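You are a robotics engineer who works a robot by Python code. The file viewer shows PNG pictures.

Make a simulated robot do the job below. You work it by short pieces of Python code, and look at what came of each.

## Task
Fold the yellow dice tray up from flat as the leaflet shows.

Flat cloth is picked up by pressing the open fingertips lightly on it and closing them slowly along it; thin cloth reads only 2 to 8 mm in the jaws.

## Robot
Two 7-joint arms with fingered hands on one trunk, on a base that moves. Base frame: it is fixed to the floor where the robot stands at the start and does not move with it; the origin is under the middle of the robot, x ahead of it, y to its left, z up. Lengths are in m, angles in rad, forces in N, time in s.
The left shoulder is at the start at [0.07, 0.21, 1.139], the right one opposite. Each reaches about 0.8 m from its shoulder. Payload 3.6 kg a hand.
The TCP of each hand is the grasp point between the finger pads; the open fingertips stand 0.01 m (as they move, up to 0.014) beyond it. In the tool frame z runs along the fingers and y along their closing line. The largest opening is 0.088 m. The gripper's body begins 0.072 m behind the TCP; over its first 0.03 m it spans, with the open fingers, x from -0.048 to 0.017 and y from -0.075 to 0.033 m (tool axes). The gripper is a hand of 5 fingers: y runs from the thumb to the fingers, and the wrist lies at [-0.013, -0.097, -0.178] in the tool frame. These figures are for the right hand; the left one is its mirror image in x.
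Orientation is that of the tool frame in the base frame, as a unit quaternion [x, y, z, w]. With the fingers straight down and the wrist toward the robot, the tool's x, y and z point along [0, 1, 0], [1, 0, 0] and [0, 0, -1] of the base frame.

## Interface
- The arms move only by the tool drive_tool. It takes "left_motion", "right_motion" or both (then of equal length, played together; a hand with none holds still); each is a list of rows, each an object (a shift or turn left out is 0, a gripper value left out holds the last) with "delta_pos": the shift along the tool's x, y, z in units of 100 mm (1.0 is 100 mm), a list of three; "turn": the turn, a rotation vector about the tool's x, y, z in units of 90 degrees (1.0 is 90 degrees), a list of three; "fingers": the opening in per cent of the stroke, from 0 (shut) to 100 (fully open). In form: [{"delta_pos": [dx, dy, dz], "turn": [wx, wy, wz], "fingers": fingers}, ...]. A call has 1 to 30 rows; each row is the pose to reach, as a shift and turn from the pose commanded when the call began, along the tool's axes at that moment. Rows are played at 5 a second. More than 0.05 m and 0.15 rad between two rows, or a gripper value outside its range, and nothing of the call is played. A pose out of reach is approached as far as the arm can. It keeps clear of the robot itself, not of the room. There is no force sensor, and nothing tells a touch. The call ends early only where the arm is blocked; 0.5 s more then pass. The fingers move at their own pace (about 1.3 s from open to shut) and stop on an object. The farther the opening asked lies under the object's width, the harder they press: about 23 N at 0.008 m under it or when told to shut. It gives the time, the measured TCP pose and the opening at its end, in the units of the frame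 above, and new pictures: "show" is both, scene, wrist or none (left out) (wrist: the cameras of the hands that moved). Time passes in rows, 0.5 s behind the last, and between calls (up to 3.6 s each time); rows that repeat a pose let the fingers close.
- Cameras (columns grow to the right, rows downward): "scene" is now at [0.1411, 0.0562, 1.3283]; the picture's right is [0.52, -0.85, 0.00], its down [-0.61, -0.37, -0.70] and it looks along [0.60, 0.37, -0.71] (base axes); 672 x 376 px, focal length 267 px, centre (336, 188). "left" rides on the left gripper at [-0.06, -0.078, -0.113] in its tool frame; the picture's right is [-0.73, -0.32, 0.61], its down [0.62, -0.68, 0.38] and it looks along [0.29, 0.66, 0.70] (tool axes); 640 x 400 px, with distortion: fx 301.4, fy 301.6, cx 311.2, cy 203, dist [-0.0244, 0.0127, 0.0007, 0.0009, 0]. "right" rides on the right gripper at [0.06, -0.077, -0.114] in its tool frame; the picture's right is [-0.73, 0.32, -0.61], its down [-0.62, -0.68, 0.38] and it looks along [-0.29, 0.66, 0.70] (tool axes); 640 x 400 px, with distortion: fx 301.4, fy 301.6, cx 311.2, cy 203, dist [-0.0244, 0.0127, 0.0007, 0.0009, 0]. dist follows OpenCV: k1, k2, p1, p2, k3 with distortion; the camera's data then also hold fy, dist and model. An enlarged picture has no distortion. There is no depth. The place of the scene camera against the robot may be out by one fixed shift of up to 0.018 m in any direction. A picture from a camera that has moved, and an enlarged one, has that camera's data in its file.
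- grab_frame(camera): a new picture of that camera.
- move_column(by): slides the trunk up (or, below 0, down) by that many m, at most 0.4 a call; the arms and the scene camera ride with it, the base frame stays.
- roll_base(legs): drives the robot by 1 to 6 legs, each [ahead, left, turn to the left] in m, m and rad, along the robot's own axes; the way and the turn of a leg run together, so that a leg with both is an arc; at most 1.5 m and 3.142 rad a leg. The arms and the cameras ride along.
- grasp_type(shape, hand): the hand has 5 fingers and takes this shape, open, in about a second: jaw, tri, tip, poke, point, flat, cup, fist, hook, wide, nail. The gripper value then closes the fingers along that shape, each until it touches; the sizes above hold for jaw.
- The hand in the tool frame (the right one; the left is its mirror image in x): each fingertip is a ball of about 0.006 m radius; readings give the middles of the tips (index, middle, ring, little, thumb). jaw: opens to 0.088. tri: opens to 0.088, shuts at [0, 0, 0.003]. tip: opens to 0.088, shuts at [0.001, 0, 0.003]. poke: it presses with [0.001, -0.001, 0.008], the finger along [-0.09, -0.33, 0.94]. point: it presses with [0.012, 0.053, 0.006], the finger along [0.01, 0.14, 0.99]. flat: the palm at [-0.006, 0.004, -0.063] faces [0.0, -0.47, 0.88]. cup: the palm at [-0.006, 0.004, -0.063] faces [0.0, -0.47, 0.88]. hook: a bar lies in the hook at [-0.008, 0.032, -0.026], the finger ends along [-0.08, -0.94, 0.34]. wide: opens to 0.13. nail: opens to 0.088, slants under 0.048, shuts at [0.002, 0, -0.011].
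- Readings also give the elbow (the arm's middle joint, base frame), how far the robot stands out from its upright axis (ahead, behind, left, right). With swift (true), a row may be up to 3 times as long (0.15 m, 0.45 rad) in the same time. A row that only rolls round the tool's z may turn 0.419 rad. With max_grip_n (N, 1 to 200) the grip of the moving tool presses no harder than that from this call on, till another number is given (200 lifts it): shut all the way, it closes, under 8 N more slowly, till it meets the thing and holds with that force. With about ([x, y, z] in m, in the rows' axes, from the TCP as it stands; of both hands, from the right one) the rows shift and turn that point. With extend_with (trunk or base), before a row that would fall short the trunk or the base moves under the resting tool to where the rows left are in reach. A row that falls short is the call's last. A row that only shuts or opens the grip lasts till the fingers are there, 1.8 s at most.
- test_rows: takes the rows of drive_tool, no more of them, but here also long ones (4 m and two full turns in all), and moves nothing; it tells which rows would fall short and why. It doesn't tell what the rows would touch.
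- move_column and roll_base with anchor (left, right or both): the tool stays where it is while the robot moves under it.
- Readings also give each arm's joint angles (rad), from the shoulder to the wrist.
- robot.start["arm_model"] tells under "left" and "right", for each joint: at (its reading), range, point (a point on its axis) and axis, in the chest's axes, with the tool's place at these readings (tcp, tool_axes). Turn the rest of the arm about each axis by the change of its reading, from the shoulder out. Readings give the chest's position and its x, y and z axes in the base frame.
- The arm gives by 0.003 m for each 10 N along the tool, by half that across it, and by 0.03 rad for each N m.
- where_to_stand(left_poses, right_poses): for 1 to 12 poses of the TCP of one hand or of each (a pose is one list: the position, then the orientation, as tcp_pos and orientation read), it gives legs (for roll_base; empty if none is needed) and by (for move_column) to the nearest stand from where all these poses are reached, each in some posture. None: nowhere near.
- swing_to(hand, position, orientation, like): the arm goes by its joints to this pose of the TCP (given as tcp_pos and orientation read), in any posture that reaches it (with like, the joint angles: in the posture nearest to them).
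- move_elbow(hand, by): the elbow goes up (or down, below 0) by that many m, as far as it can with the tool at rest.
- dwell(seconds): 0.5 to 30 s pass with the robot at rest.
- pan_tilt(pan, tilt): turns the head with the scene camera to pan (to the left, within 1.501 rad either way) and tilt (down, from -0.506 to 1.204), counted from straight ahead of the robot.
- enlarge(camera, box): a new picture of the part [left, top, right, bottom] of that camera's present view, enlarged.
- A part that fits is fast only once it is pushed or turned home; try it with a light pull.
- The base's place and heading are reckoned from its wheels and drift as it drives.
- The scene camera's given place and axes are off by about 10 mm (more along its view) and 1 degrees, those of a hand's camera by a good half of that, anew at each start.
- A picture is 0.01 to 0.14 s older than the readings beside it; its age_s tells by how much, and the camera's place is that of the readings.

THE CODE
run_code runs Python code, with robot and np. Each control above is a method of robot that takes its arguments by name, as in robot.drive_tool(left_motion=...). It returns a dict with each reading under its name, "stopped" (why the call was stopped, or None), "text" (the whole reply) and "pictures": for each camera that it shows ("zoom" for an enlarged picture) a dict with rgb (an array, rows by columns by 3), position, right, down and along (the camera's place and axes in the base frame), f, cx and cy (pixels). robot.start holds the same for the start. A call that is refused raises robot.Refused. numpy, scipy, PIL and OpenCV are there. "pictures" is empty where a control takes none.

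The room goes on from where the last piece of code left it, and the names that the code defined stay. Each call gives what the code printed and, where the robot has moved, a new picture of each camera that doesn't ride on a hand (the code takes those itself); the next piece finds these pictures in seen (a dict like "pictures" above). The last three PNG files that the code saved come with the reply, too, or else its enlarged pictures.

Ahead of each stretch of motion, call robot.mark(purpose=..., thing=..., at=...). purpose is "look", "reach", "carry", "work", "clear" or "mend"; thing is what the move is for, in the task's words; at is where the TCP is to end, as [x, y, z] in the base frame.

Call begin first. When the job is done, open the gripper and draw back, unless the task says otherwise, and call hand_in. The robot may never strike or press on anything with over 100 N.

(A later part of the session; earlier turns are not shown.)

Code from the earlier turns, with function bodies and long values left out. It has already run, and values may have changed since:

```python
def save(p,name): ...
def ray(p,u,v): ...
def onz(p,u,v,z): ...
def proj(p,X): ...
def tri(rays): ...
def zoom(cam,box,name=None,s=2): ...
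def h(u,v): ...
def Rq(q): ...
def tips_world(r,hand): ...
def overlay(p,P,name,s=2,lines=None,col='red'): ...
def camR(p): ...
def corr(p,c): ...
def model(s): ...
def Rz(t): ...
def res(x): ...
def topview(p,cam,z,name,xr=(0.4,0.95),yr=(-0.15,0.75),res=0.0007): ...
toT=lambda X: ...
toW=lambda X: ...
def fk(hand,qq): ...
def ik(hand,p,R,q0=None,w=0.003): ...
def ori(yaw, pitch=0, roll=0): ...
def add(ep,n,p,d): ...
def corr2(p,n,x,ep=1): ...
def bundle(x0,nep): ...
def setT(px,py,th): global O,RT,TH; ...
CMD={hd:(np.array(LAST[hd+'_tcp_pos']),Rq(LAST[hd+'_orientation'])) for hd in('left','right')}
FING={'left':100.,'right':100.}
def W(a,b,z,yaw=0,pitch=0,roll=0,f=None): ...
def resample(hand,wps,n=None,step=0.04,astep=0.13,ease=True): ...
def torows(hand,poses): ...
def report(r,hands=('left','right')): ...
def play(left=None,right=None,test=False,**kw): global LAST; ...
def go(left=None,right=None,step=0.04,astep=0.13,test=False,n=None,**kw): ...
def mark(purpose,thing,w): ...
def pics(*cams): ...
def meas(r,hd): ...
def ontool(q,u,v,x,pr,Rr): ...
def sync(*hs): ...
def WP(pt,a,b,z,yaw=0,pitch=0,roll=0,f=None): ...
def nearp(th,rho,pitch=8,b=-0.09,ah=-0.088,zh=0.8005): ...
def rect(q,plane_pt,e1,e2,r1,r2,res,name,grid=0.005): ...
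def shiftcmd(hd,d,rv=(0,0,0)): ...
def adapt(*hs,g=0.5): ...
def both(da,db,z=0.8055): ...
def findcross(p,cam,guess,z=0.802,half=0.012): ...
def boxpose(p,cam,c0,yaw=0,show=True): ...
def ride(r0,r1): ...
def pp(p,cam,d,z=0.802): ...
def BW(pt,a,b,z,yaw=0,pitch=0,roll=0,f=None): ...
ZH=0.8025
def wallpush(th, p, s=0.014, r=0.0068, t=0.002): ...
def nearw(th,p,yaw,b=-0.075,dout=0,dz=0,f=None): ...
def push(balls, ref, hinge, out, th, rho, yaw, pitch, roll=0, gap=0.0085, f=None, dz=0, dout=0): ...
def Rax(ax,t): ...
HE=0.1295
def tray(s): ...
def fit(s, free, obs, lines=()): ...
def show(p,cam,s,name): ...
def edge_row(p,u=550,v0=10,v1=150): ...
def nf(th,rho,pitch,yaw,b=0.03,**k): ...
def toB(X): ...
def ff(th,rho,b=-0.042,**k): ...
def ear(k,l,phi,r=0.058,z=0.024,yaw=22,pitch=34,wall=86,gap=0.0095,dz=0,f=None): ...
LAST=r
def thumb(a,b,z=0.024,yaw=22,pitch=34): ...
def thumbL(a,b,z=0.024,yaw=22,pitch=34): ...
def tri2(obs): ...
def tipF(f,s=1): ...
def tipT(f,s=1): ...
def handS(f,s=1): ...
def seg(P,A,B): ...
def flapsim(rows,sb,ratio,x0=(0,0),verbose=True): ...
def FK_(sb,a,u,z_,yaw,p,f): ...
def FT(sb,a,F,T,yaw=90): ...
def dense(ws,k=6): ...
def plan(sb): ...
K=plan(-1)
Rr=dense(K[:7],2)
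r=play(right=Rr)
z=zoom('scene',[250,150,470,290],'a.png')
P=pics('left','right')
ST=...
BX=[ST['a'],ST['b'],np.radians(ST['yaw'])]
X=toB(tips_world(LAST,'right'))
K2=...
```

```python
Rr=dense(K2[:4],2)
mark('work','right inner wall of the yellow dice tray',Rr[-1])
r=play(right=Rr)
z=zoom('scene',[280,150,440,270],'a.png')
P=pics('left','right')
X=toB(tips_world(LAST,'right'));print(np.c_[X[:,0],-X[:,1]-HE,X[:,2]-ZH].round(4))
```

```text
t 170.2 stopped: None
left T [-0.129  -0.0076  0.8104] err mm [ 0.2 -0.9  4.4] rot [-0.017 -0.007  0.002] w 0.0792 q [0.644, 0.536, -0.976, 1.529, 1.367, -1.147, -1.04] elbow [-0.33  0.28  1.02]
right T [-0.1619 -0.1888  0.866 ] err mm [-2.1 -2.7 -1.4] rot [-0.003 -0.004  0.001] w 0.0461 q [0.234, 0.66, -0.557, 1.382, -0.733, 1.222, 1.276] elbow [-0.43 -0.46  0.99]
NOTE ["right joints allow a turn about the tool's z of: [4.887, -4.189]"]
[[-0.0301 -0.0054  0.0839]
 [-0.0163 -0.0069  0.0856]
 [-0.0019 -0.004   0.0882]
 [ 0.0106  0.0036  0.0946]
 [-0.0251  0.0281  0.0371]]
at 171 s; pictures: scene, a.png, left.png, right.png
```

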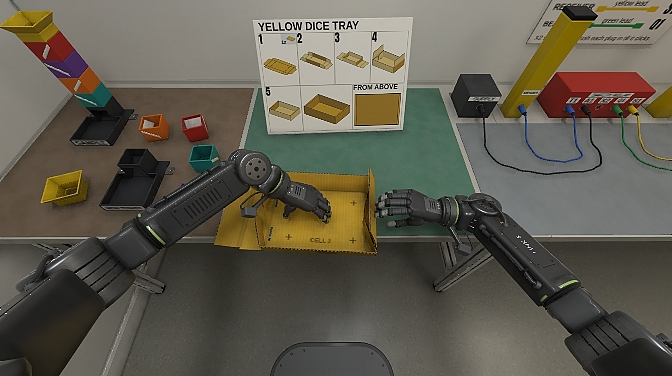

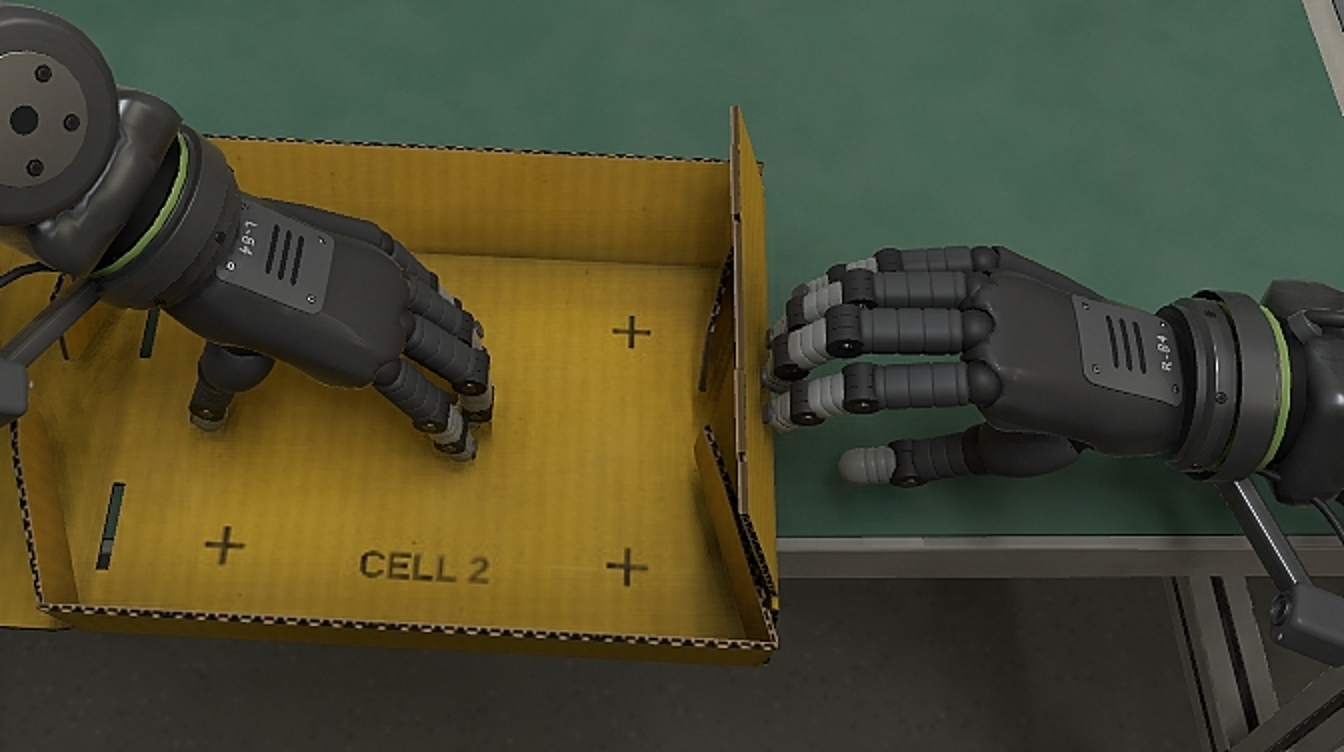

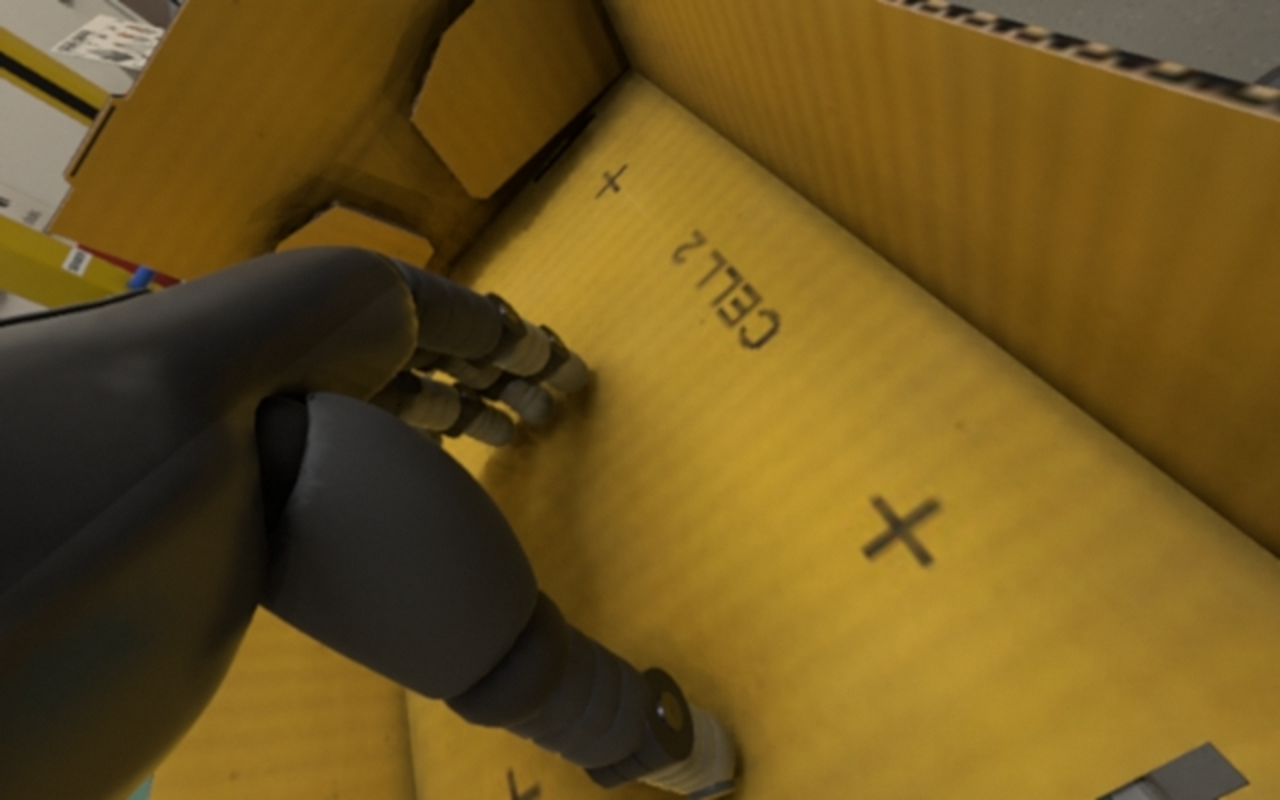

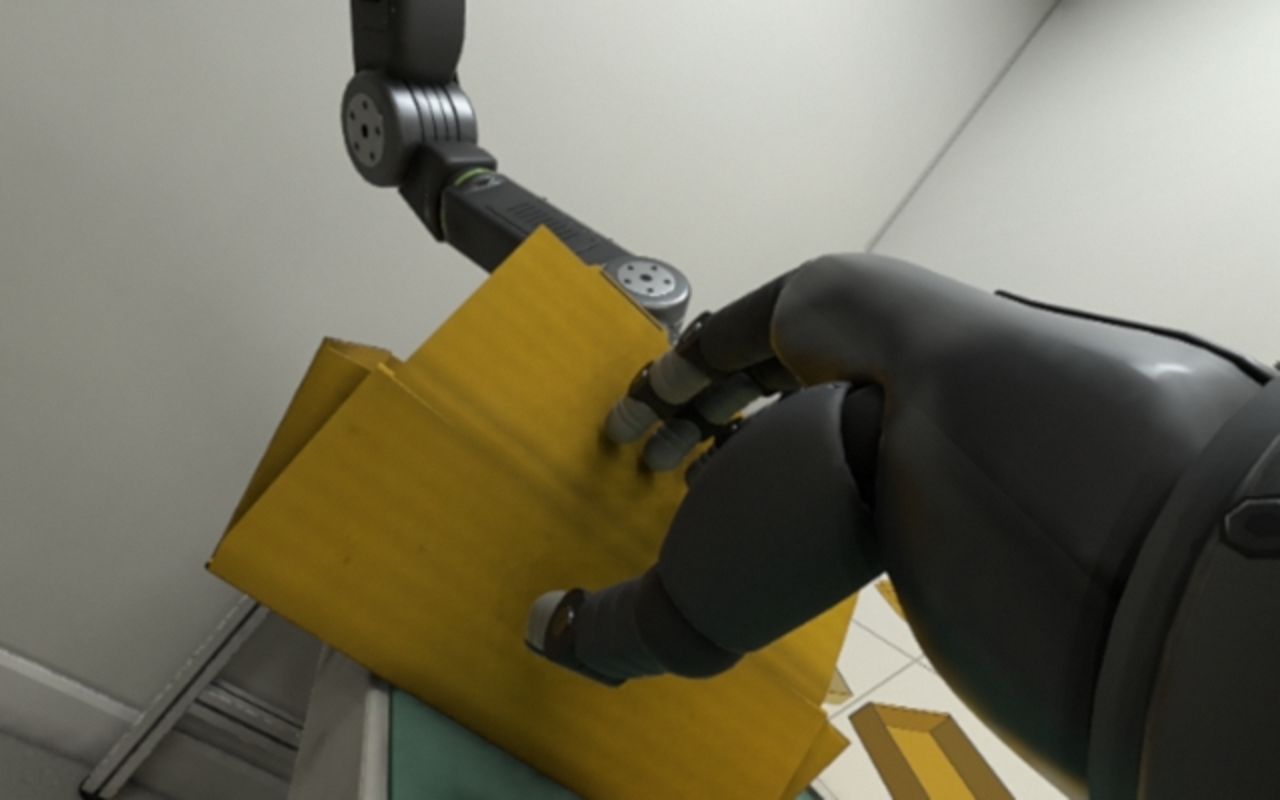

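```python
ST.update(oR=94,mR=8,iR=8,eFR=105,eNR=105)
def fitR(obs,free=('a','b','yaw','wN','wF','eNR','eFR','oR','mR','iR','z','tb')):
    global ST,BX
    ST=fit(ST,list(free),obs);BX=[ST['a'],ST['b'],np.radians(ST['yaw'])]
fitR([(z,'scene',{'cNL':(224,545),'cNR':(627,567),'cFR':(631,332),'wNR':(775,646),'wNL':(41,607),'wFR':(763,163),'tNR':(707,427),'vFR':(702,390),'eFR':(734,106)}),(P['right'],'right',{'eNR':(542,226),'oNR':(381,364),'bNR':(208,566),'wNR':(326,338),'oFR':(822,708),'wFR':(850,742)}),(P['left'],'left',{'cNL':(902,530),'cNR':(612,181),'eFR':(47,229),'tFR':(336,203),'tNR':(411,118)})])
show(z,'scene',ST,'a.png');show(P['left'],'left',ST,'b.png');show(P['right'],'right',ST,'c.png')
X=toB(tips_world(LAST,'right'));print(np.c_[X[:,0],-X[:,1]-HE,X[:,2]-ZH].round(4))
```

```text
{'a': -0.1282, 'b': -0.0475, 'yaw': -3.4, 'wN': 77.0, 'wF': 75.9, 'eNR': 106.6, 'eFR': 106.0, 'oR': 100.0, 'mR': -24.2, 'iR': 29.0, 'z': 0.8006, 'tb': -0.6} rms mm 0.73 max 2.2
[[-0.0302 -0.005   0.0839]
 [-0.0164 -0.0065  0.0856]
 [-0.002  -0.0036  0.0882]
 [ 0.0104  0.004   0.0946]
 [-0.0252  0.0285  0.0371]]
at 171 s; pictures: a.png, b.png, c.png
```

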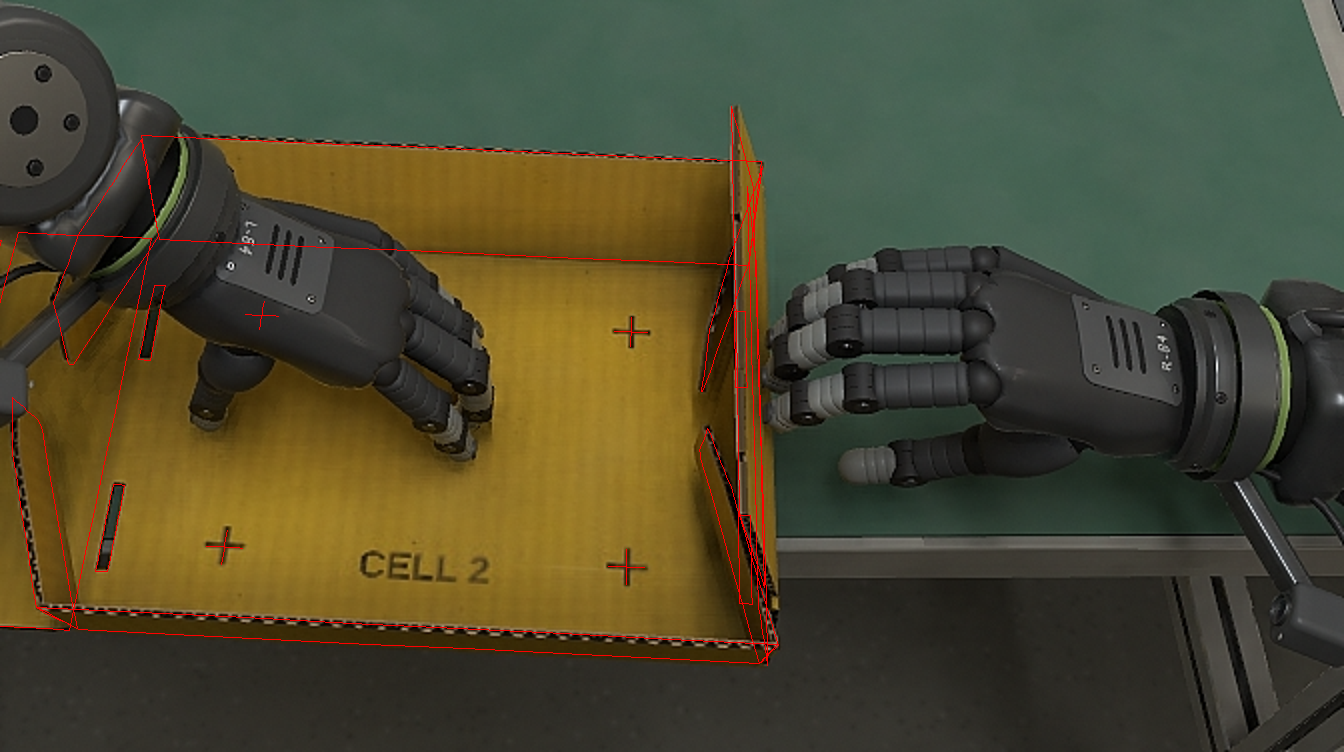

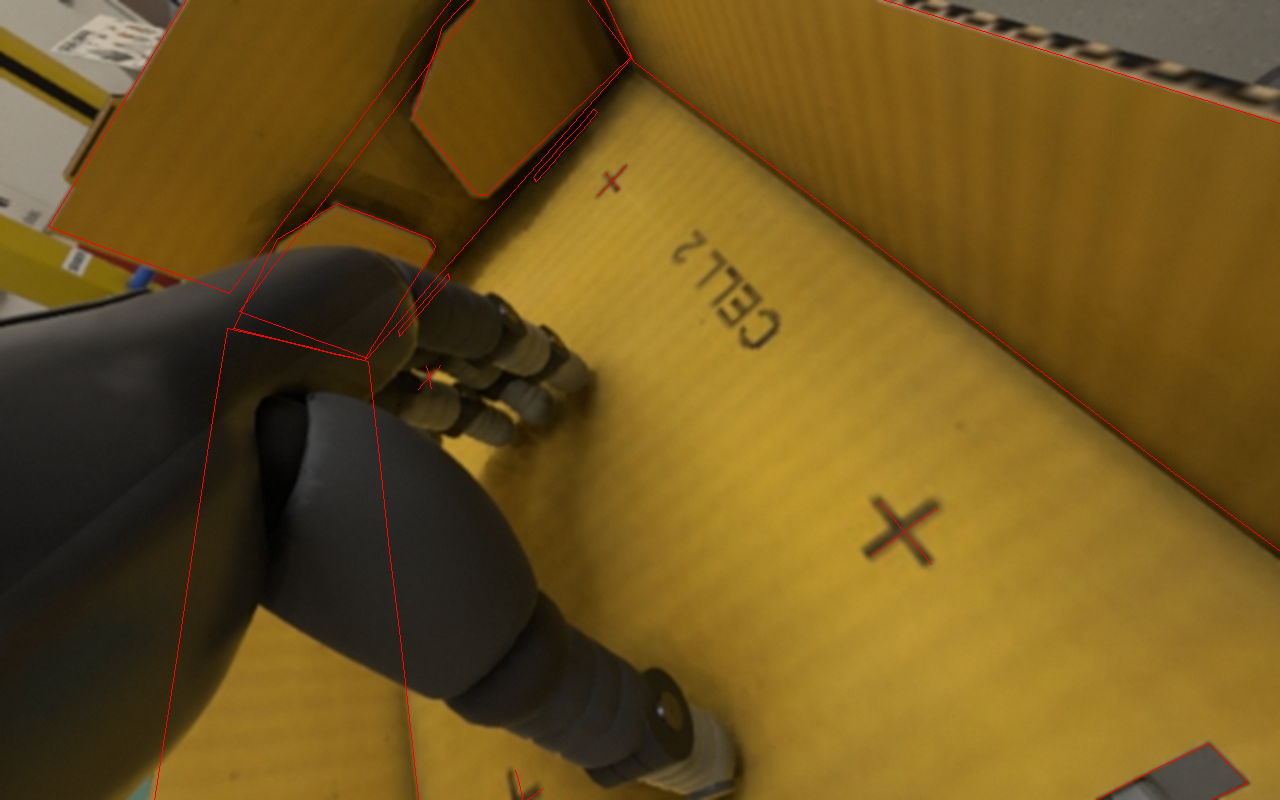

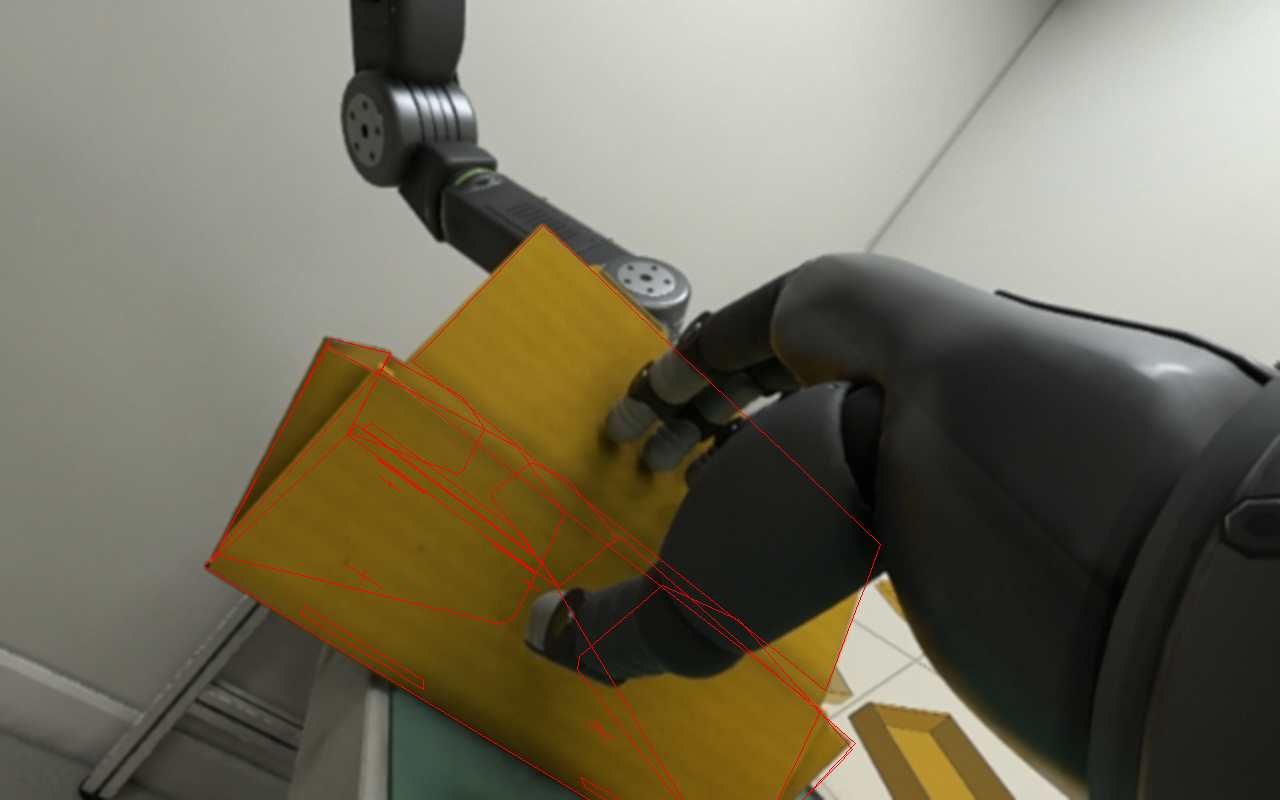

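```python
z2=zoom('scene',[350,222,400,262],'a.png')
z3=zoom('scene',[350,162,400,202],'b.png')
z4=zoom('right',[90,100,330,300],'c.png')
```

```text
at 174 s; pictures: a.png, b.png, c.png
```

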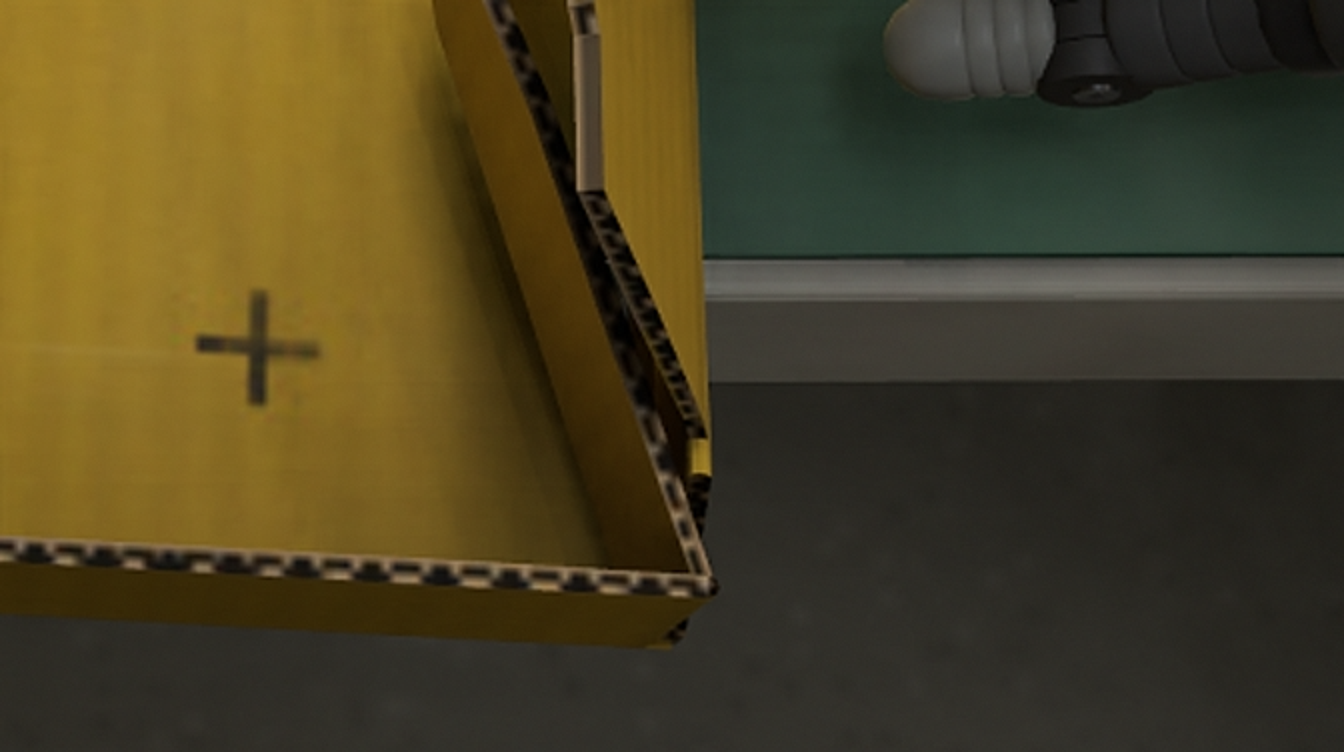

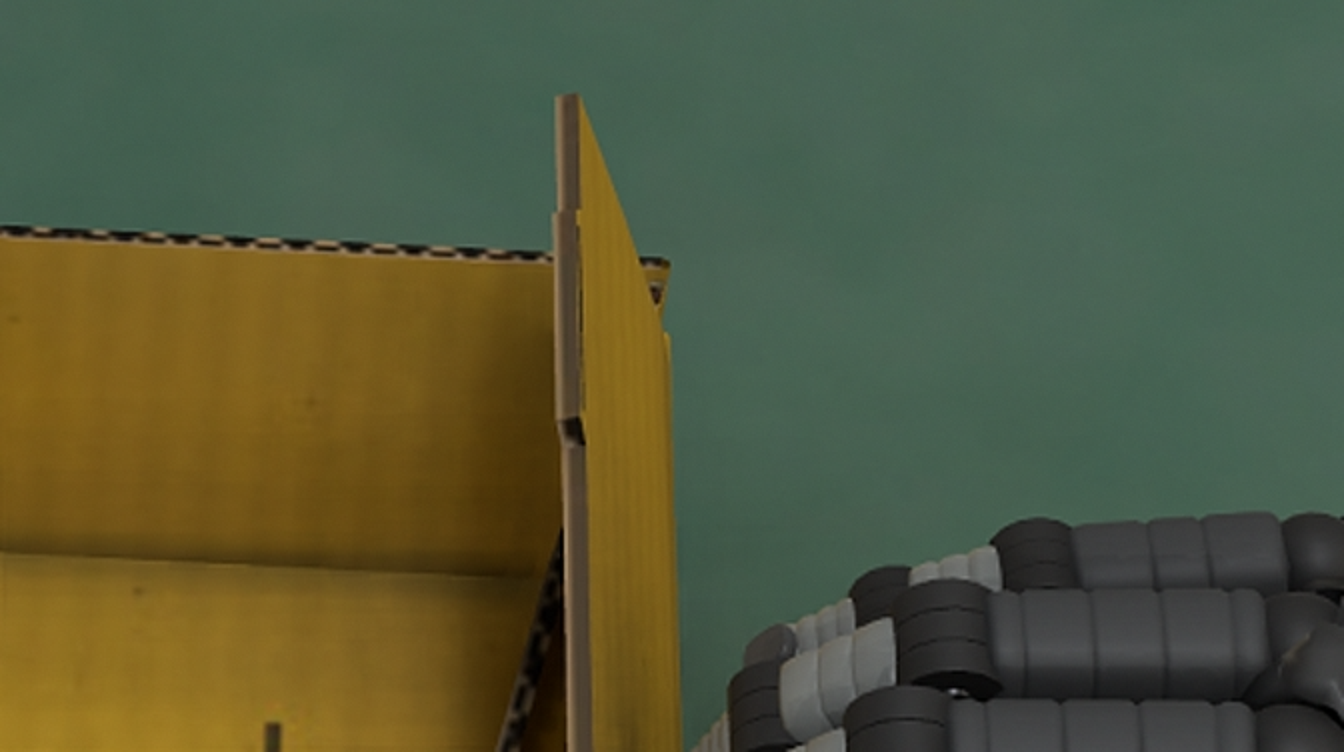

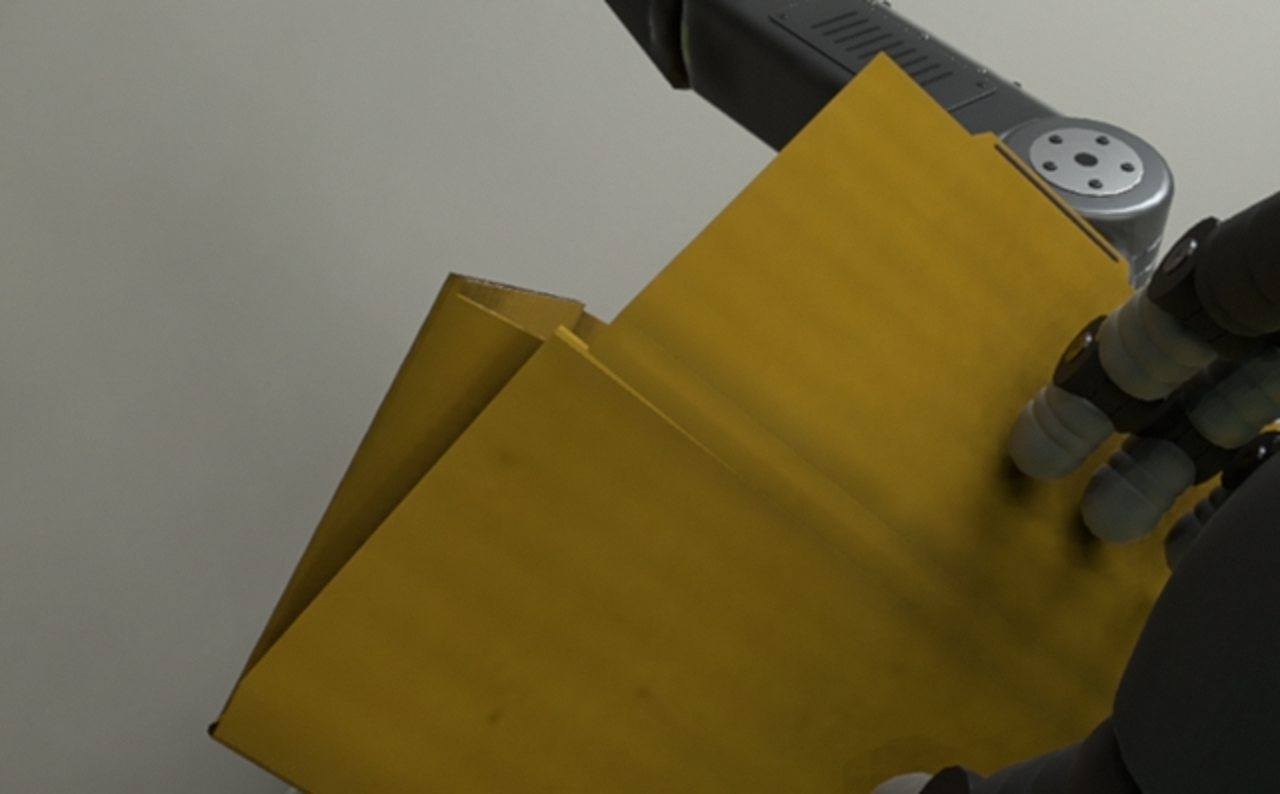

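```python
ST.update(oR=93,mR=10,iR=10)
fitR([(z,'scene',{'cNL':(224,545),'cNR':(627,567),'cFR':(631,332),'wNR':(775,646),'wNL':(41,607),'wFR':(763,163),'tNR':(707,427),'vFR':(702,390)}),(z2,'scene',{'oNR':(701,478),'eNR':(591,190),'wNR':(705,586),'mNR':(697,430)}),(z3,'scene',{'eFR':(567,95),'oFR':(660,337)}),(P['right'],'right',{'eNR':(542,226),'oNR':(381,364),'bNR':(208,566),'wNR':(326,338)}),(P['left'],'left',{'cNL':(902,530),'cNR':(612,181),'eFR':(47,229),'tFR':(336,203),'tNR':(411,118)})])
```

```text
{'a': -0.1282, 'b': -0.0477, 'yaw': -3.5, 'wN': 77.0, 'wF': 75.4, 'eNR': 106.7, 'eFR': 106.1, 'oR': 95.0, 'mR': 5.8, 'iR': 7.6, 'z': 0.8006, 'tb': -0.5} rms mm 0.64 max 2.3
at 174 s; pictures: none, as the robot has not moved
```

```python
cur=lambda hd:(CMD[hd][0],CMD[hd][1],FING[hd])
K3=[cur('right'),FT(-1,-0.010,(-0.011,0.098),(0.026,0.045)),FT(-1,-0.008,(-0.015,0.107),(0.025,0.050)),FT(-1,-0.006,(-0.026,0.104),(0.014,0.049)),FT(-1,-0.005,(-0.038,0.094),(0.007,0.046))]
print([round(k[2]) for k in K3])
Rr=dense(K3[:3],1)+dense(K3[2:],2)
mark('work','right inner wall of the yellow dice tray',Rr[-1])
t_=play(right=Rr,test=True)
if 'every row' in t_['text']:
    r=play(right=Rr)
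    z=zoom('scene',[300,155,420,265],'a.png')
    P=pics('left','right')
    X=toB(tips_world(LAST,'right'));print(np.c_[X[:,0],-X[:,1]-HE,X[:,2]-ZH].round(4))
```

```text
[52, 59, 65, 63, 60]
every row is in reach
right fingertips at the last pose, as now bent (base frame): [[0.533, 0.114, 0.894], [0.547, 0.115, 0.895], [0.561, 0.116, 0.898], [0.575, 0.112, 0.905], [0.545, 0.074, 0.852]]
t 176.0 stopped: None
left T [-0.129  -0.007   0.8103] err mm [ 0.1 -0.4  4.3] rot [-0.017 -0.007  0.002] w 0.0793 q [0.644, 0.536, -0.977, 1.529, 1.367, -1.147, -1.04] elbow [-0.33  0.28  1.02]
right T [-0.1518 -0.1648  0.8752] err mm [-2.4 -2.1  0.6] rot [ 0.006 -0.004 -0.002] w 0.0547 q [0.3, 0.689, -0.639, 1.504, -0.852, 1.061, 1.422] elbow [-0.42 -0.46  1.  ]
NOTE ["right joints allow a turn about the tool's z of: [1.047, -4.189]"]
[[-0.021  -0.036   0.0932]
 [-0.0076 -0.0359  0.0943]
 [ 0.0069 -0.0329  0.0969]
 [ 0.0189 -0.0275  0.1055]
 [-0.0158  0.0091  0.0465]]
at 177 s; pictures: scene, a.png, left.png, right.png
```

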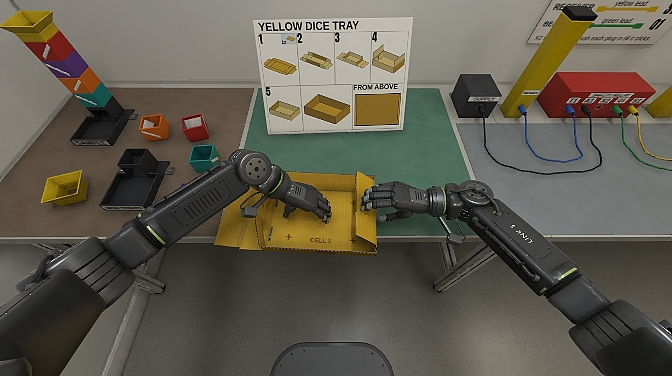

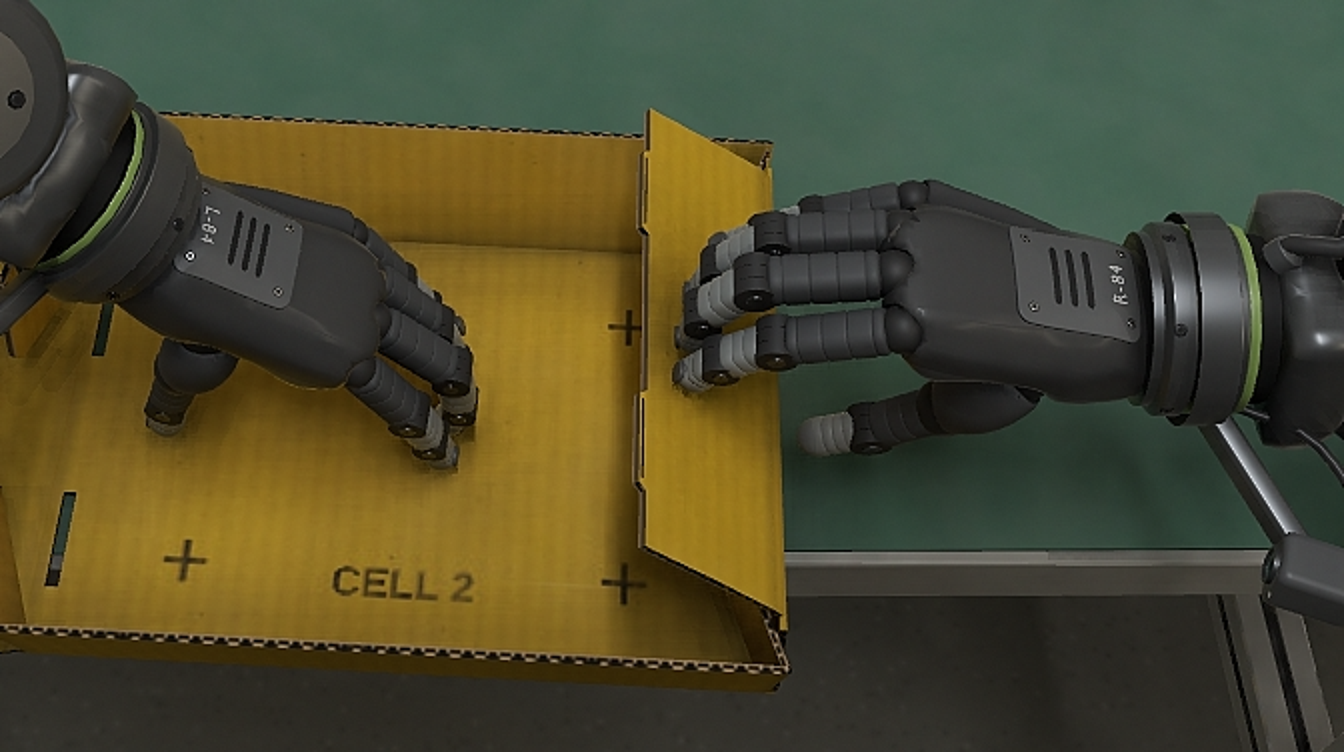

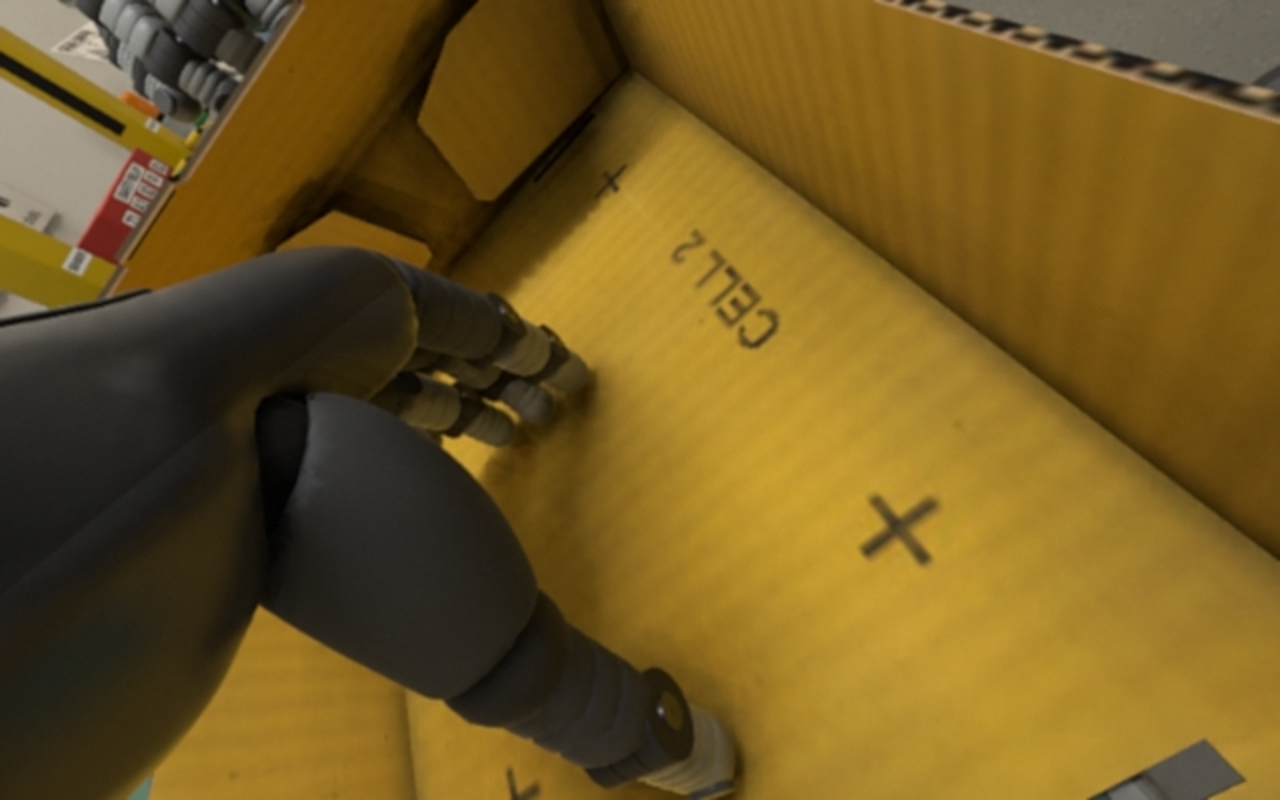

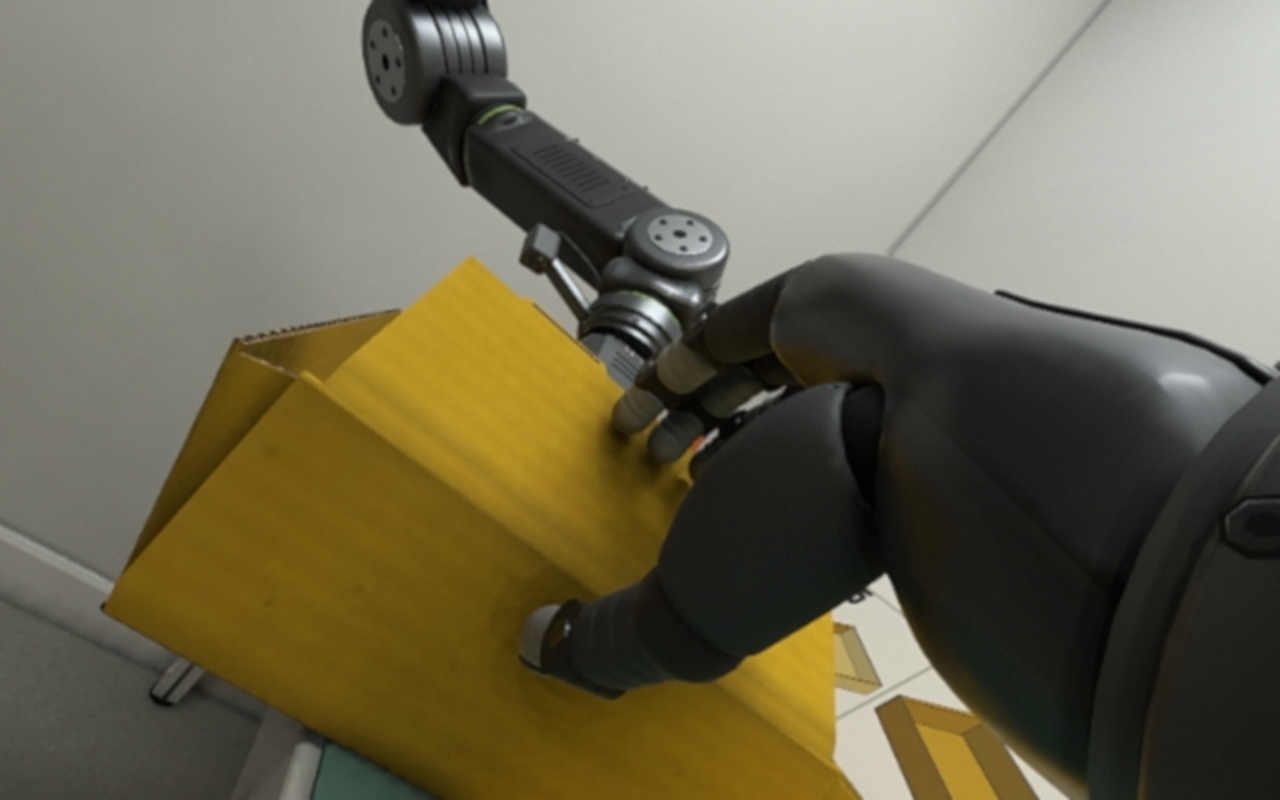

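```python
K4=[cur('right'),FT(-1,-0.003,(-0.0475,0.079),(0.006,0.043)),FT(-1,-0.002,(-0.050,0.061),(0.006,0.039)),FT(-1,-0.002,(-0.045,0.044),(0.006,0.035))]
print([round(k[2]) for k in K4])
Rr=dense(K4,2)
mark('work','right inner wall of the yellow dice tray',Rr[-1])
t_=play(right=Rr,test=True)
if 'every row' in t_['text']:
    r=play(right=Rr)
    z=zoom('scene',[300,155,420,265],'a.png')
    P=pics('left','right')
    X=toB(tips_world(LAST,'right'));print(np.c_[X[:,0],-X[:,1]-HE,X[:,2]-ZH].round(4))
```

```text
[60, 59, 54, 44]
every row is in reach
right fingertips at the last pose, as now bent (base frame): [[0.534, 0.129, 0.849], [0.548, 0.132, 0.849], [0.562, 0.134, 0.852], [0.573, 0.136, 0.862], [0.549, 0.067, 0.837]]
t 179.1 stopped: None
left T [-0.1288 -0.007   0.812 ] err mm [ 0.3 -0.3  6. ] rot [-0.02  -0.009  0.002] w 0.0798 q [0.644, 0.534, -0.976, 1.525, 1.368, -1.147, -1.044] elbow [-0.34  0.28  1.02]
right T [-0.1467 -0.1565  0.8517] err mm [-0.7  0.6  6.7] rot [ 0.017 -0.011  0.003] w 0.0396 q [0.634, 0.78, -1.021, 1.745, -1.559, 0.904, 2.18] elbow [-0.36 -0.48  1.05]
NOTE ["right joints allow a turn about the tool's z of: [0.524, -4.712]"]
[[-0.0168 -0.0454  0.0516]
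 [-0.0038 -0.0477  0.0519]
 [ 0.0114 -0.0425  0.054 ]
 [ 0.0237 -0.04    0.0636]
 [-0.0129  0.004   0.0428]]
at 180 s; pictures: scene, a.png, left.png, right.png
```

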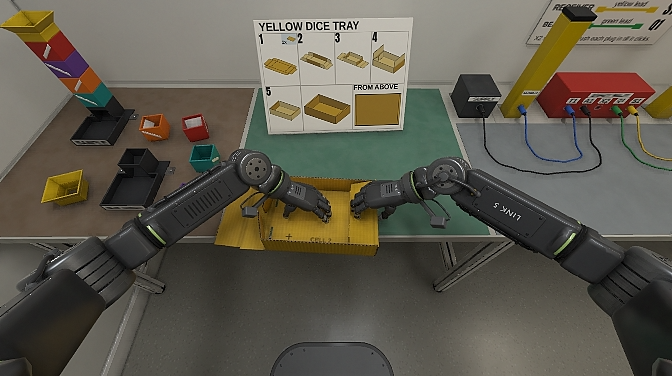

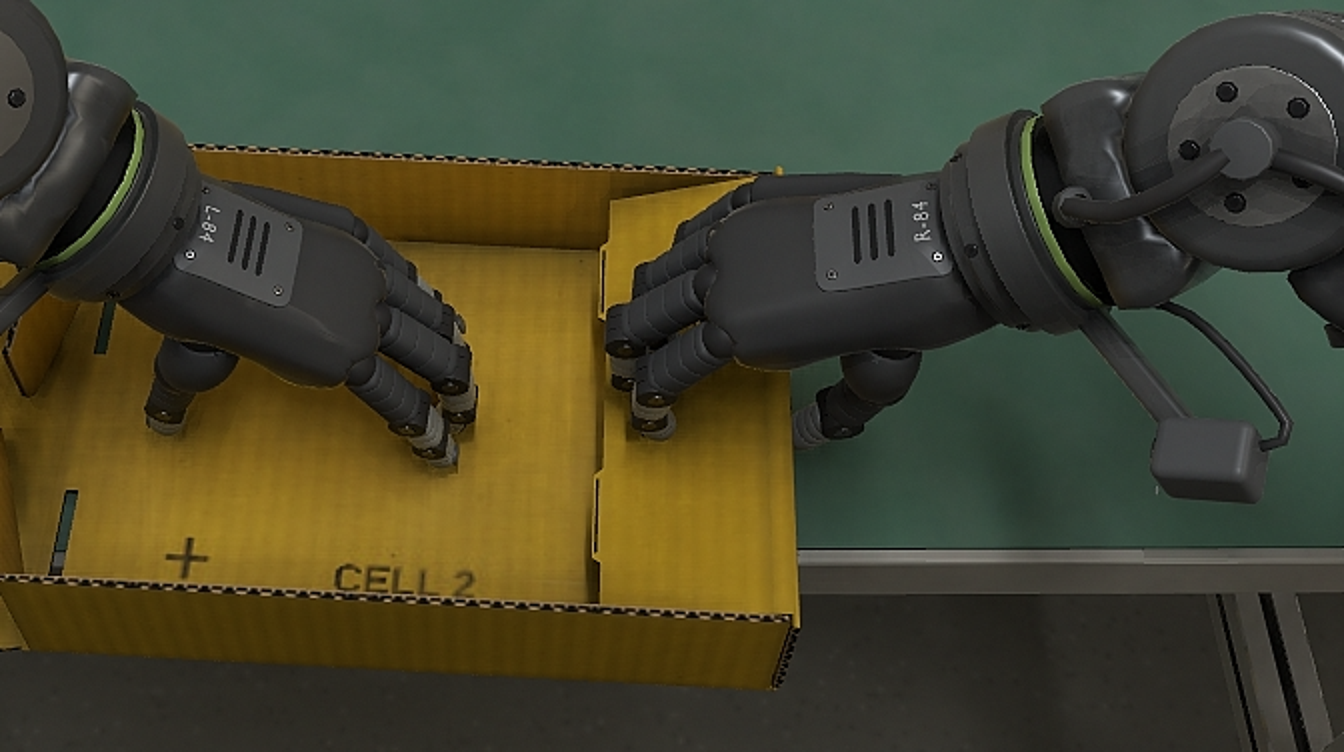

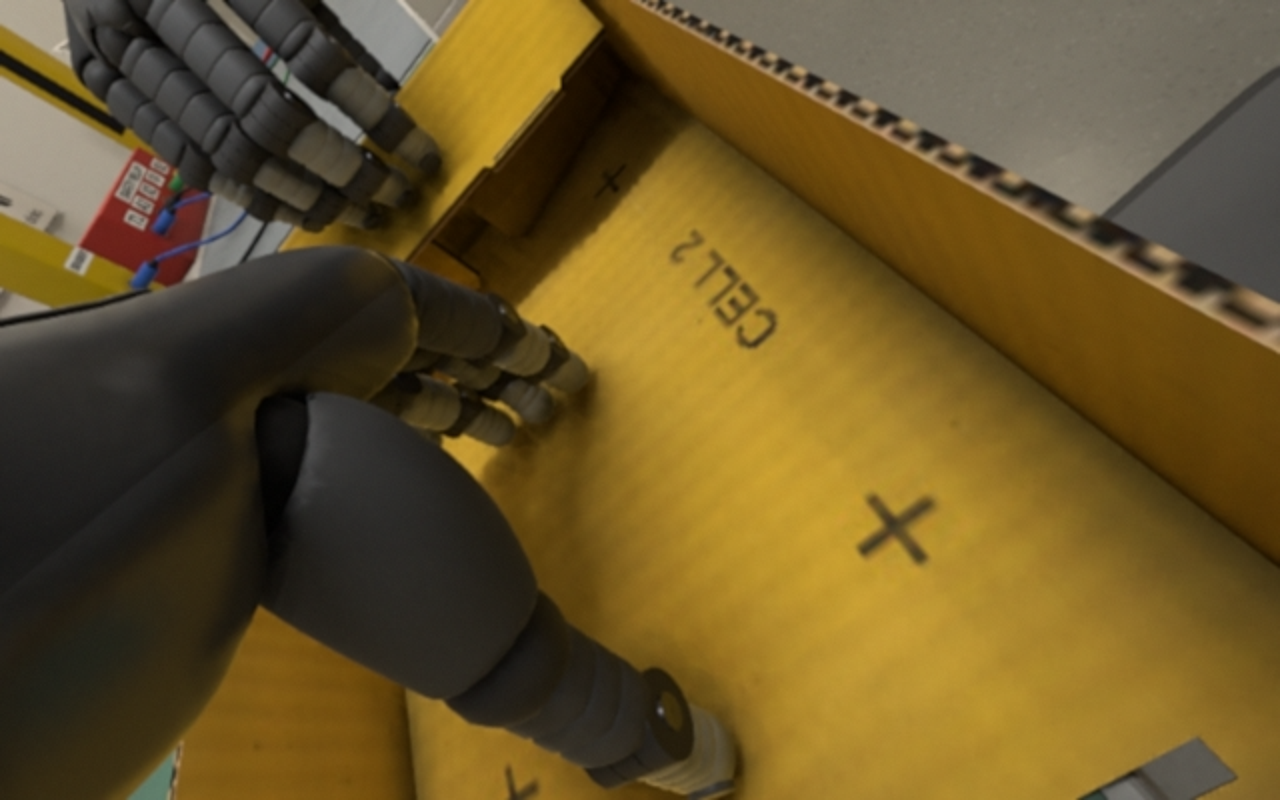

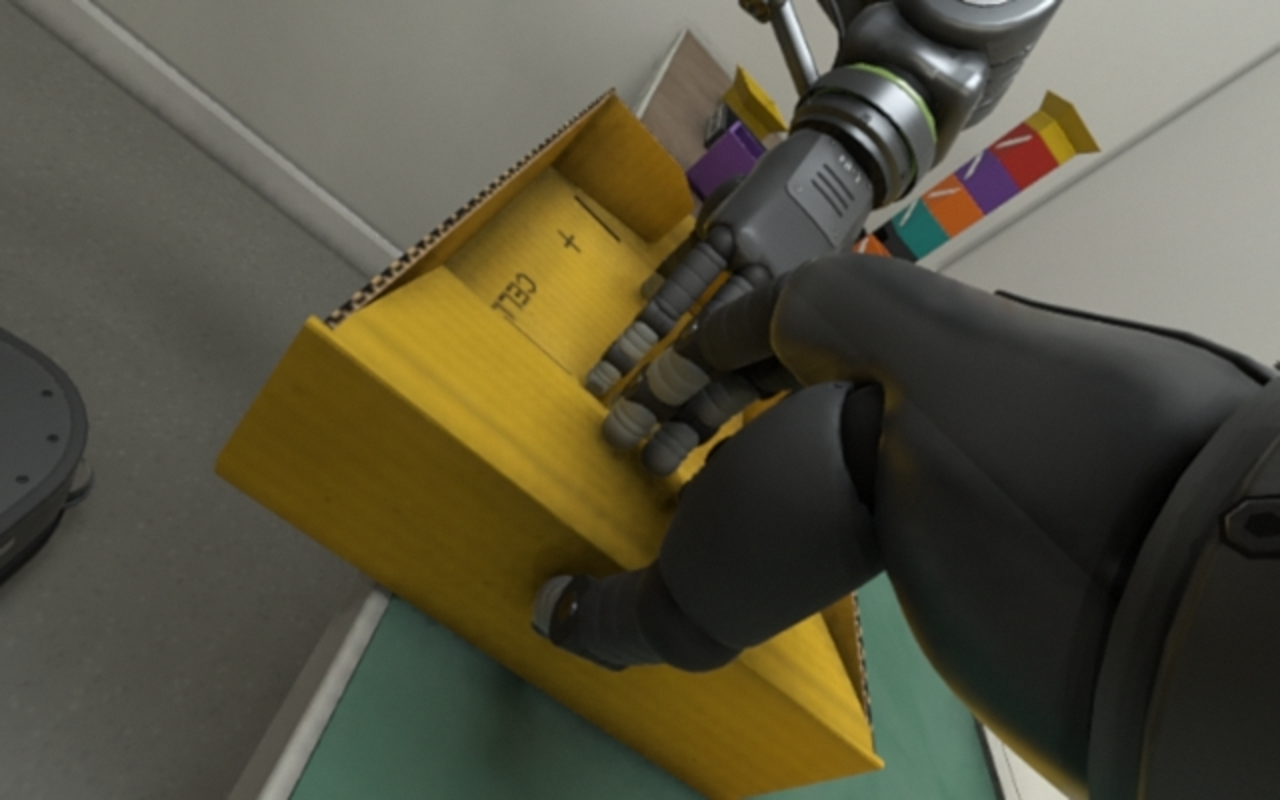

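```python
z2=zoom('left',[170,0,370,170],'b.png')
ST.update(oR=90,mR=55,iR=55,wN=92,wF=92,eNR=107,eFR=107)
fitR([(z,'scene',{'cNL':(187,557),'wNR':(789,619),'wFR':(775,173),'oNR':(797,628),'oFR':(779,168),'eFR':(611,199),'bNR':(773,687)}),(P['right'],'right',{'eNR':(443,266),'oNR':(309,318),'bNR':(218,468),'wNL':(611,91),'oFR':(880,764),'cNL':(569,241)}),(P['left'],'left',{'cNL':(896,529),'cNR':(610,181),'eNR':(604,28),'vNR':(522,236),'vFR':(479,279)})])
show(z,'scene',ST,'a.png');show(z2,'left',ST,'c.png')
```

```text
{'a': -0.1288, 'b': -0.0487, 'yaw': -3.3, 'wN': 91.9, 'wF': 90.5, 'eNR': 111.7, 'eFR': 111.8, 'oR': 93.6, 'mR': 93.2, 'iR': 8.2, 'z': 0.8001, 'tb': -0.5} rms mm 1.08 max 3.0
at 182 s; pictures: b.png, a.png, c.png
```

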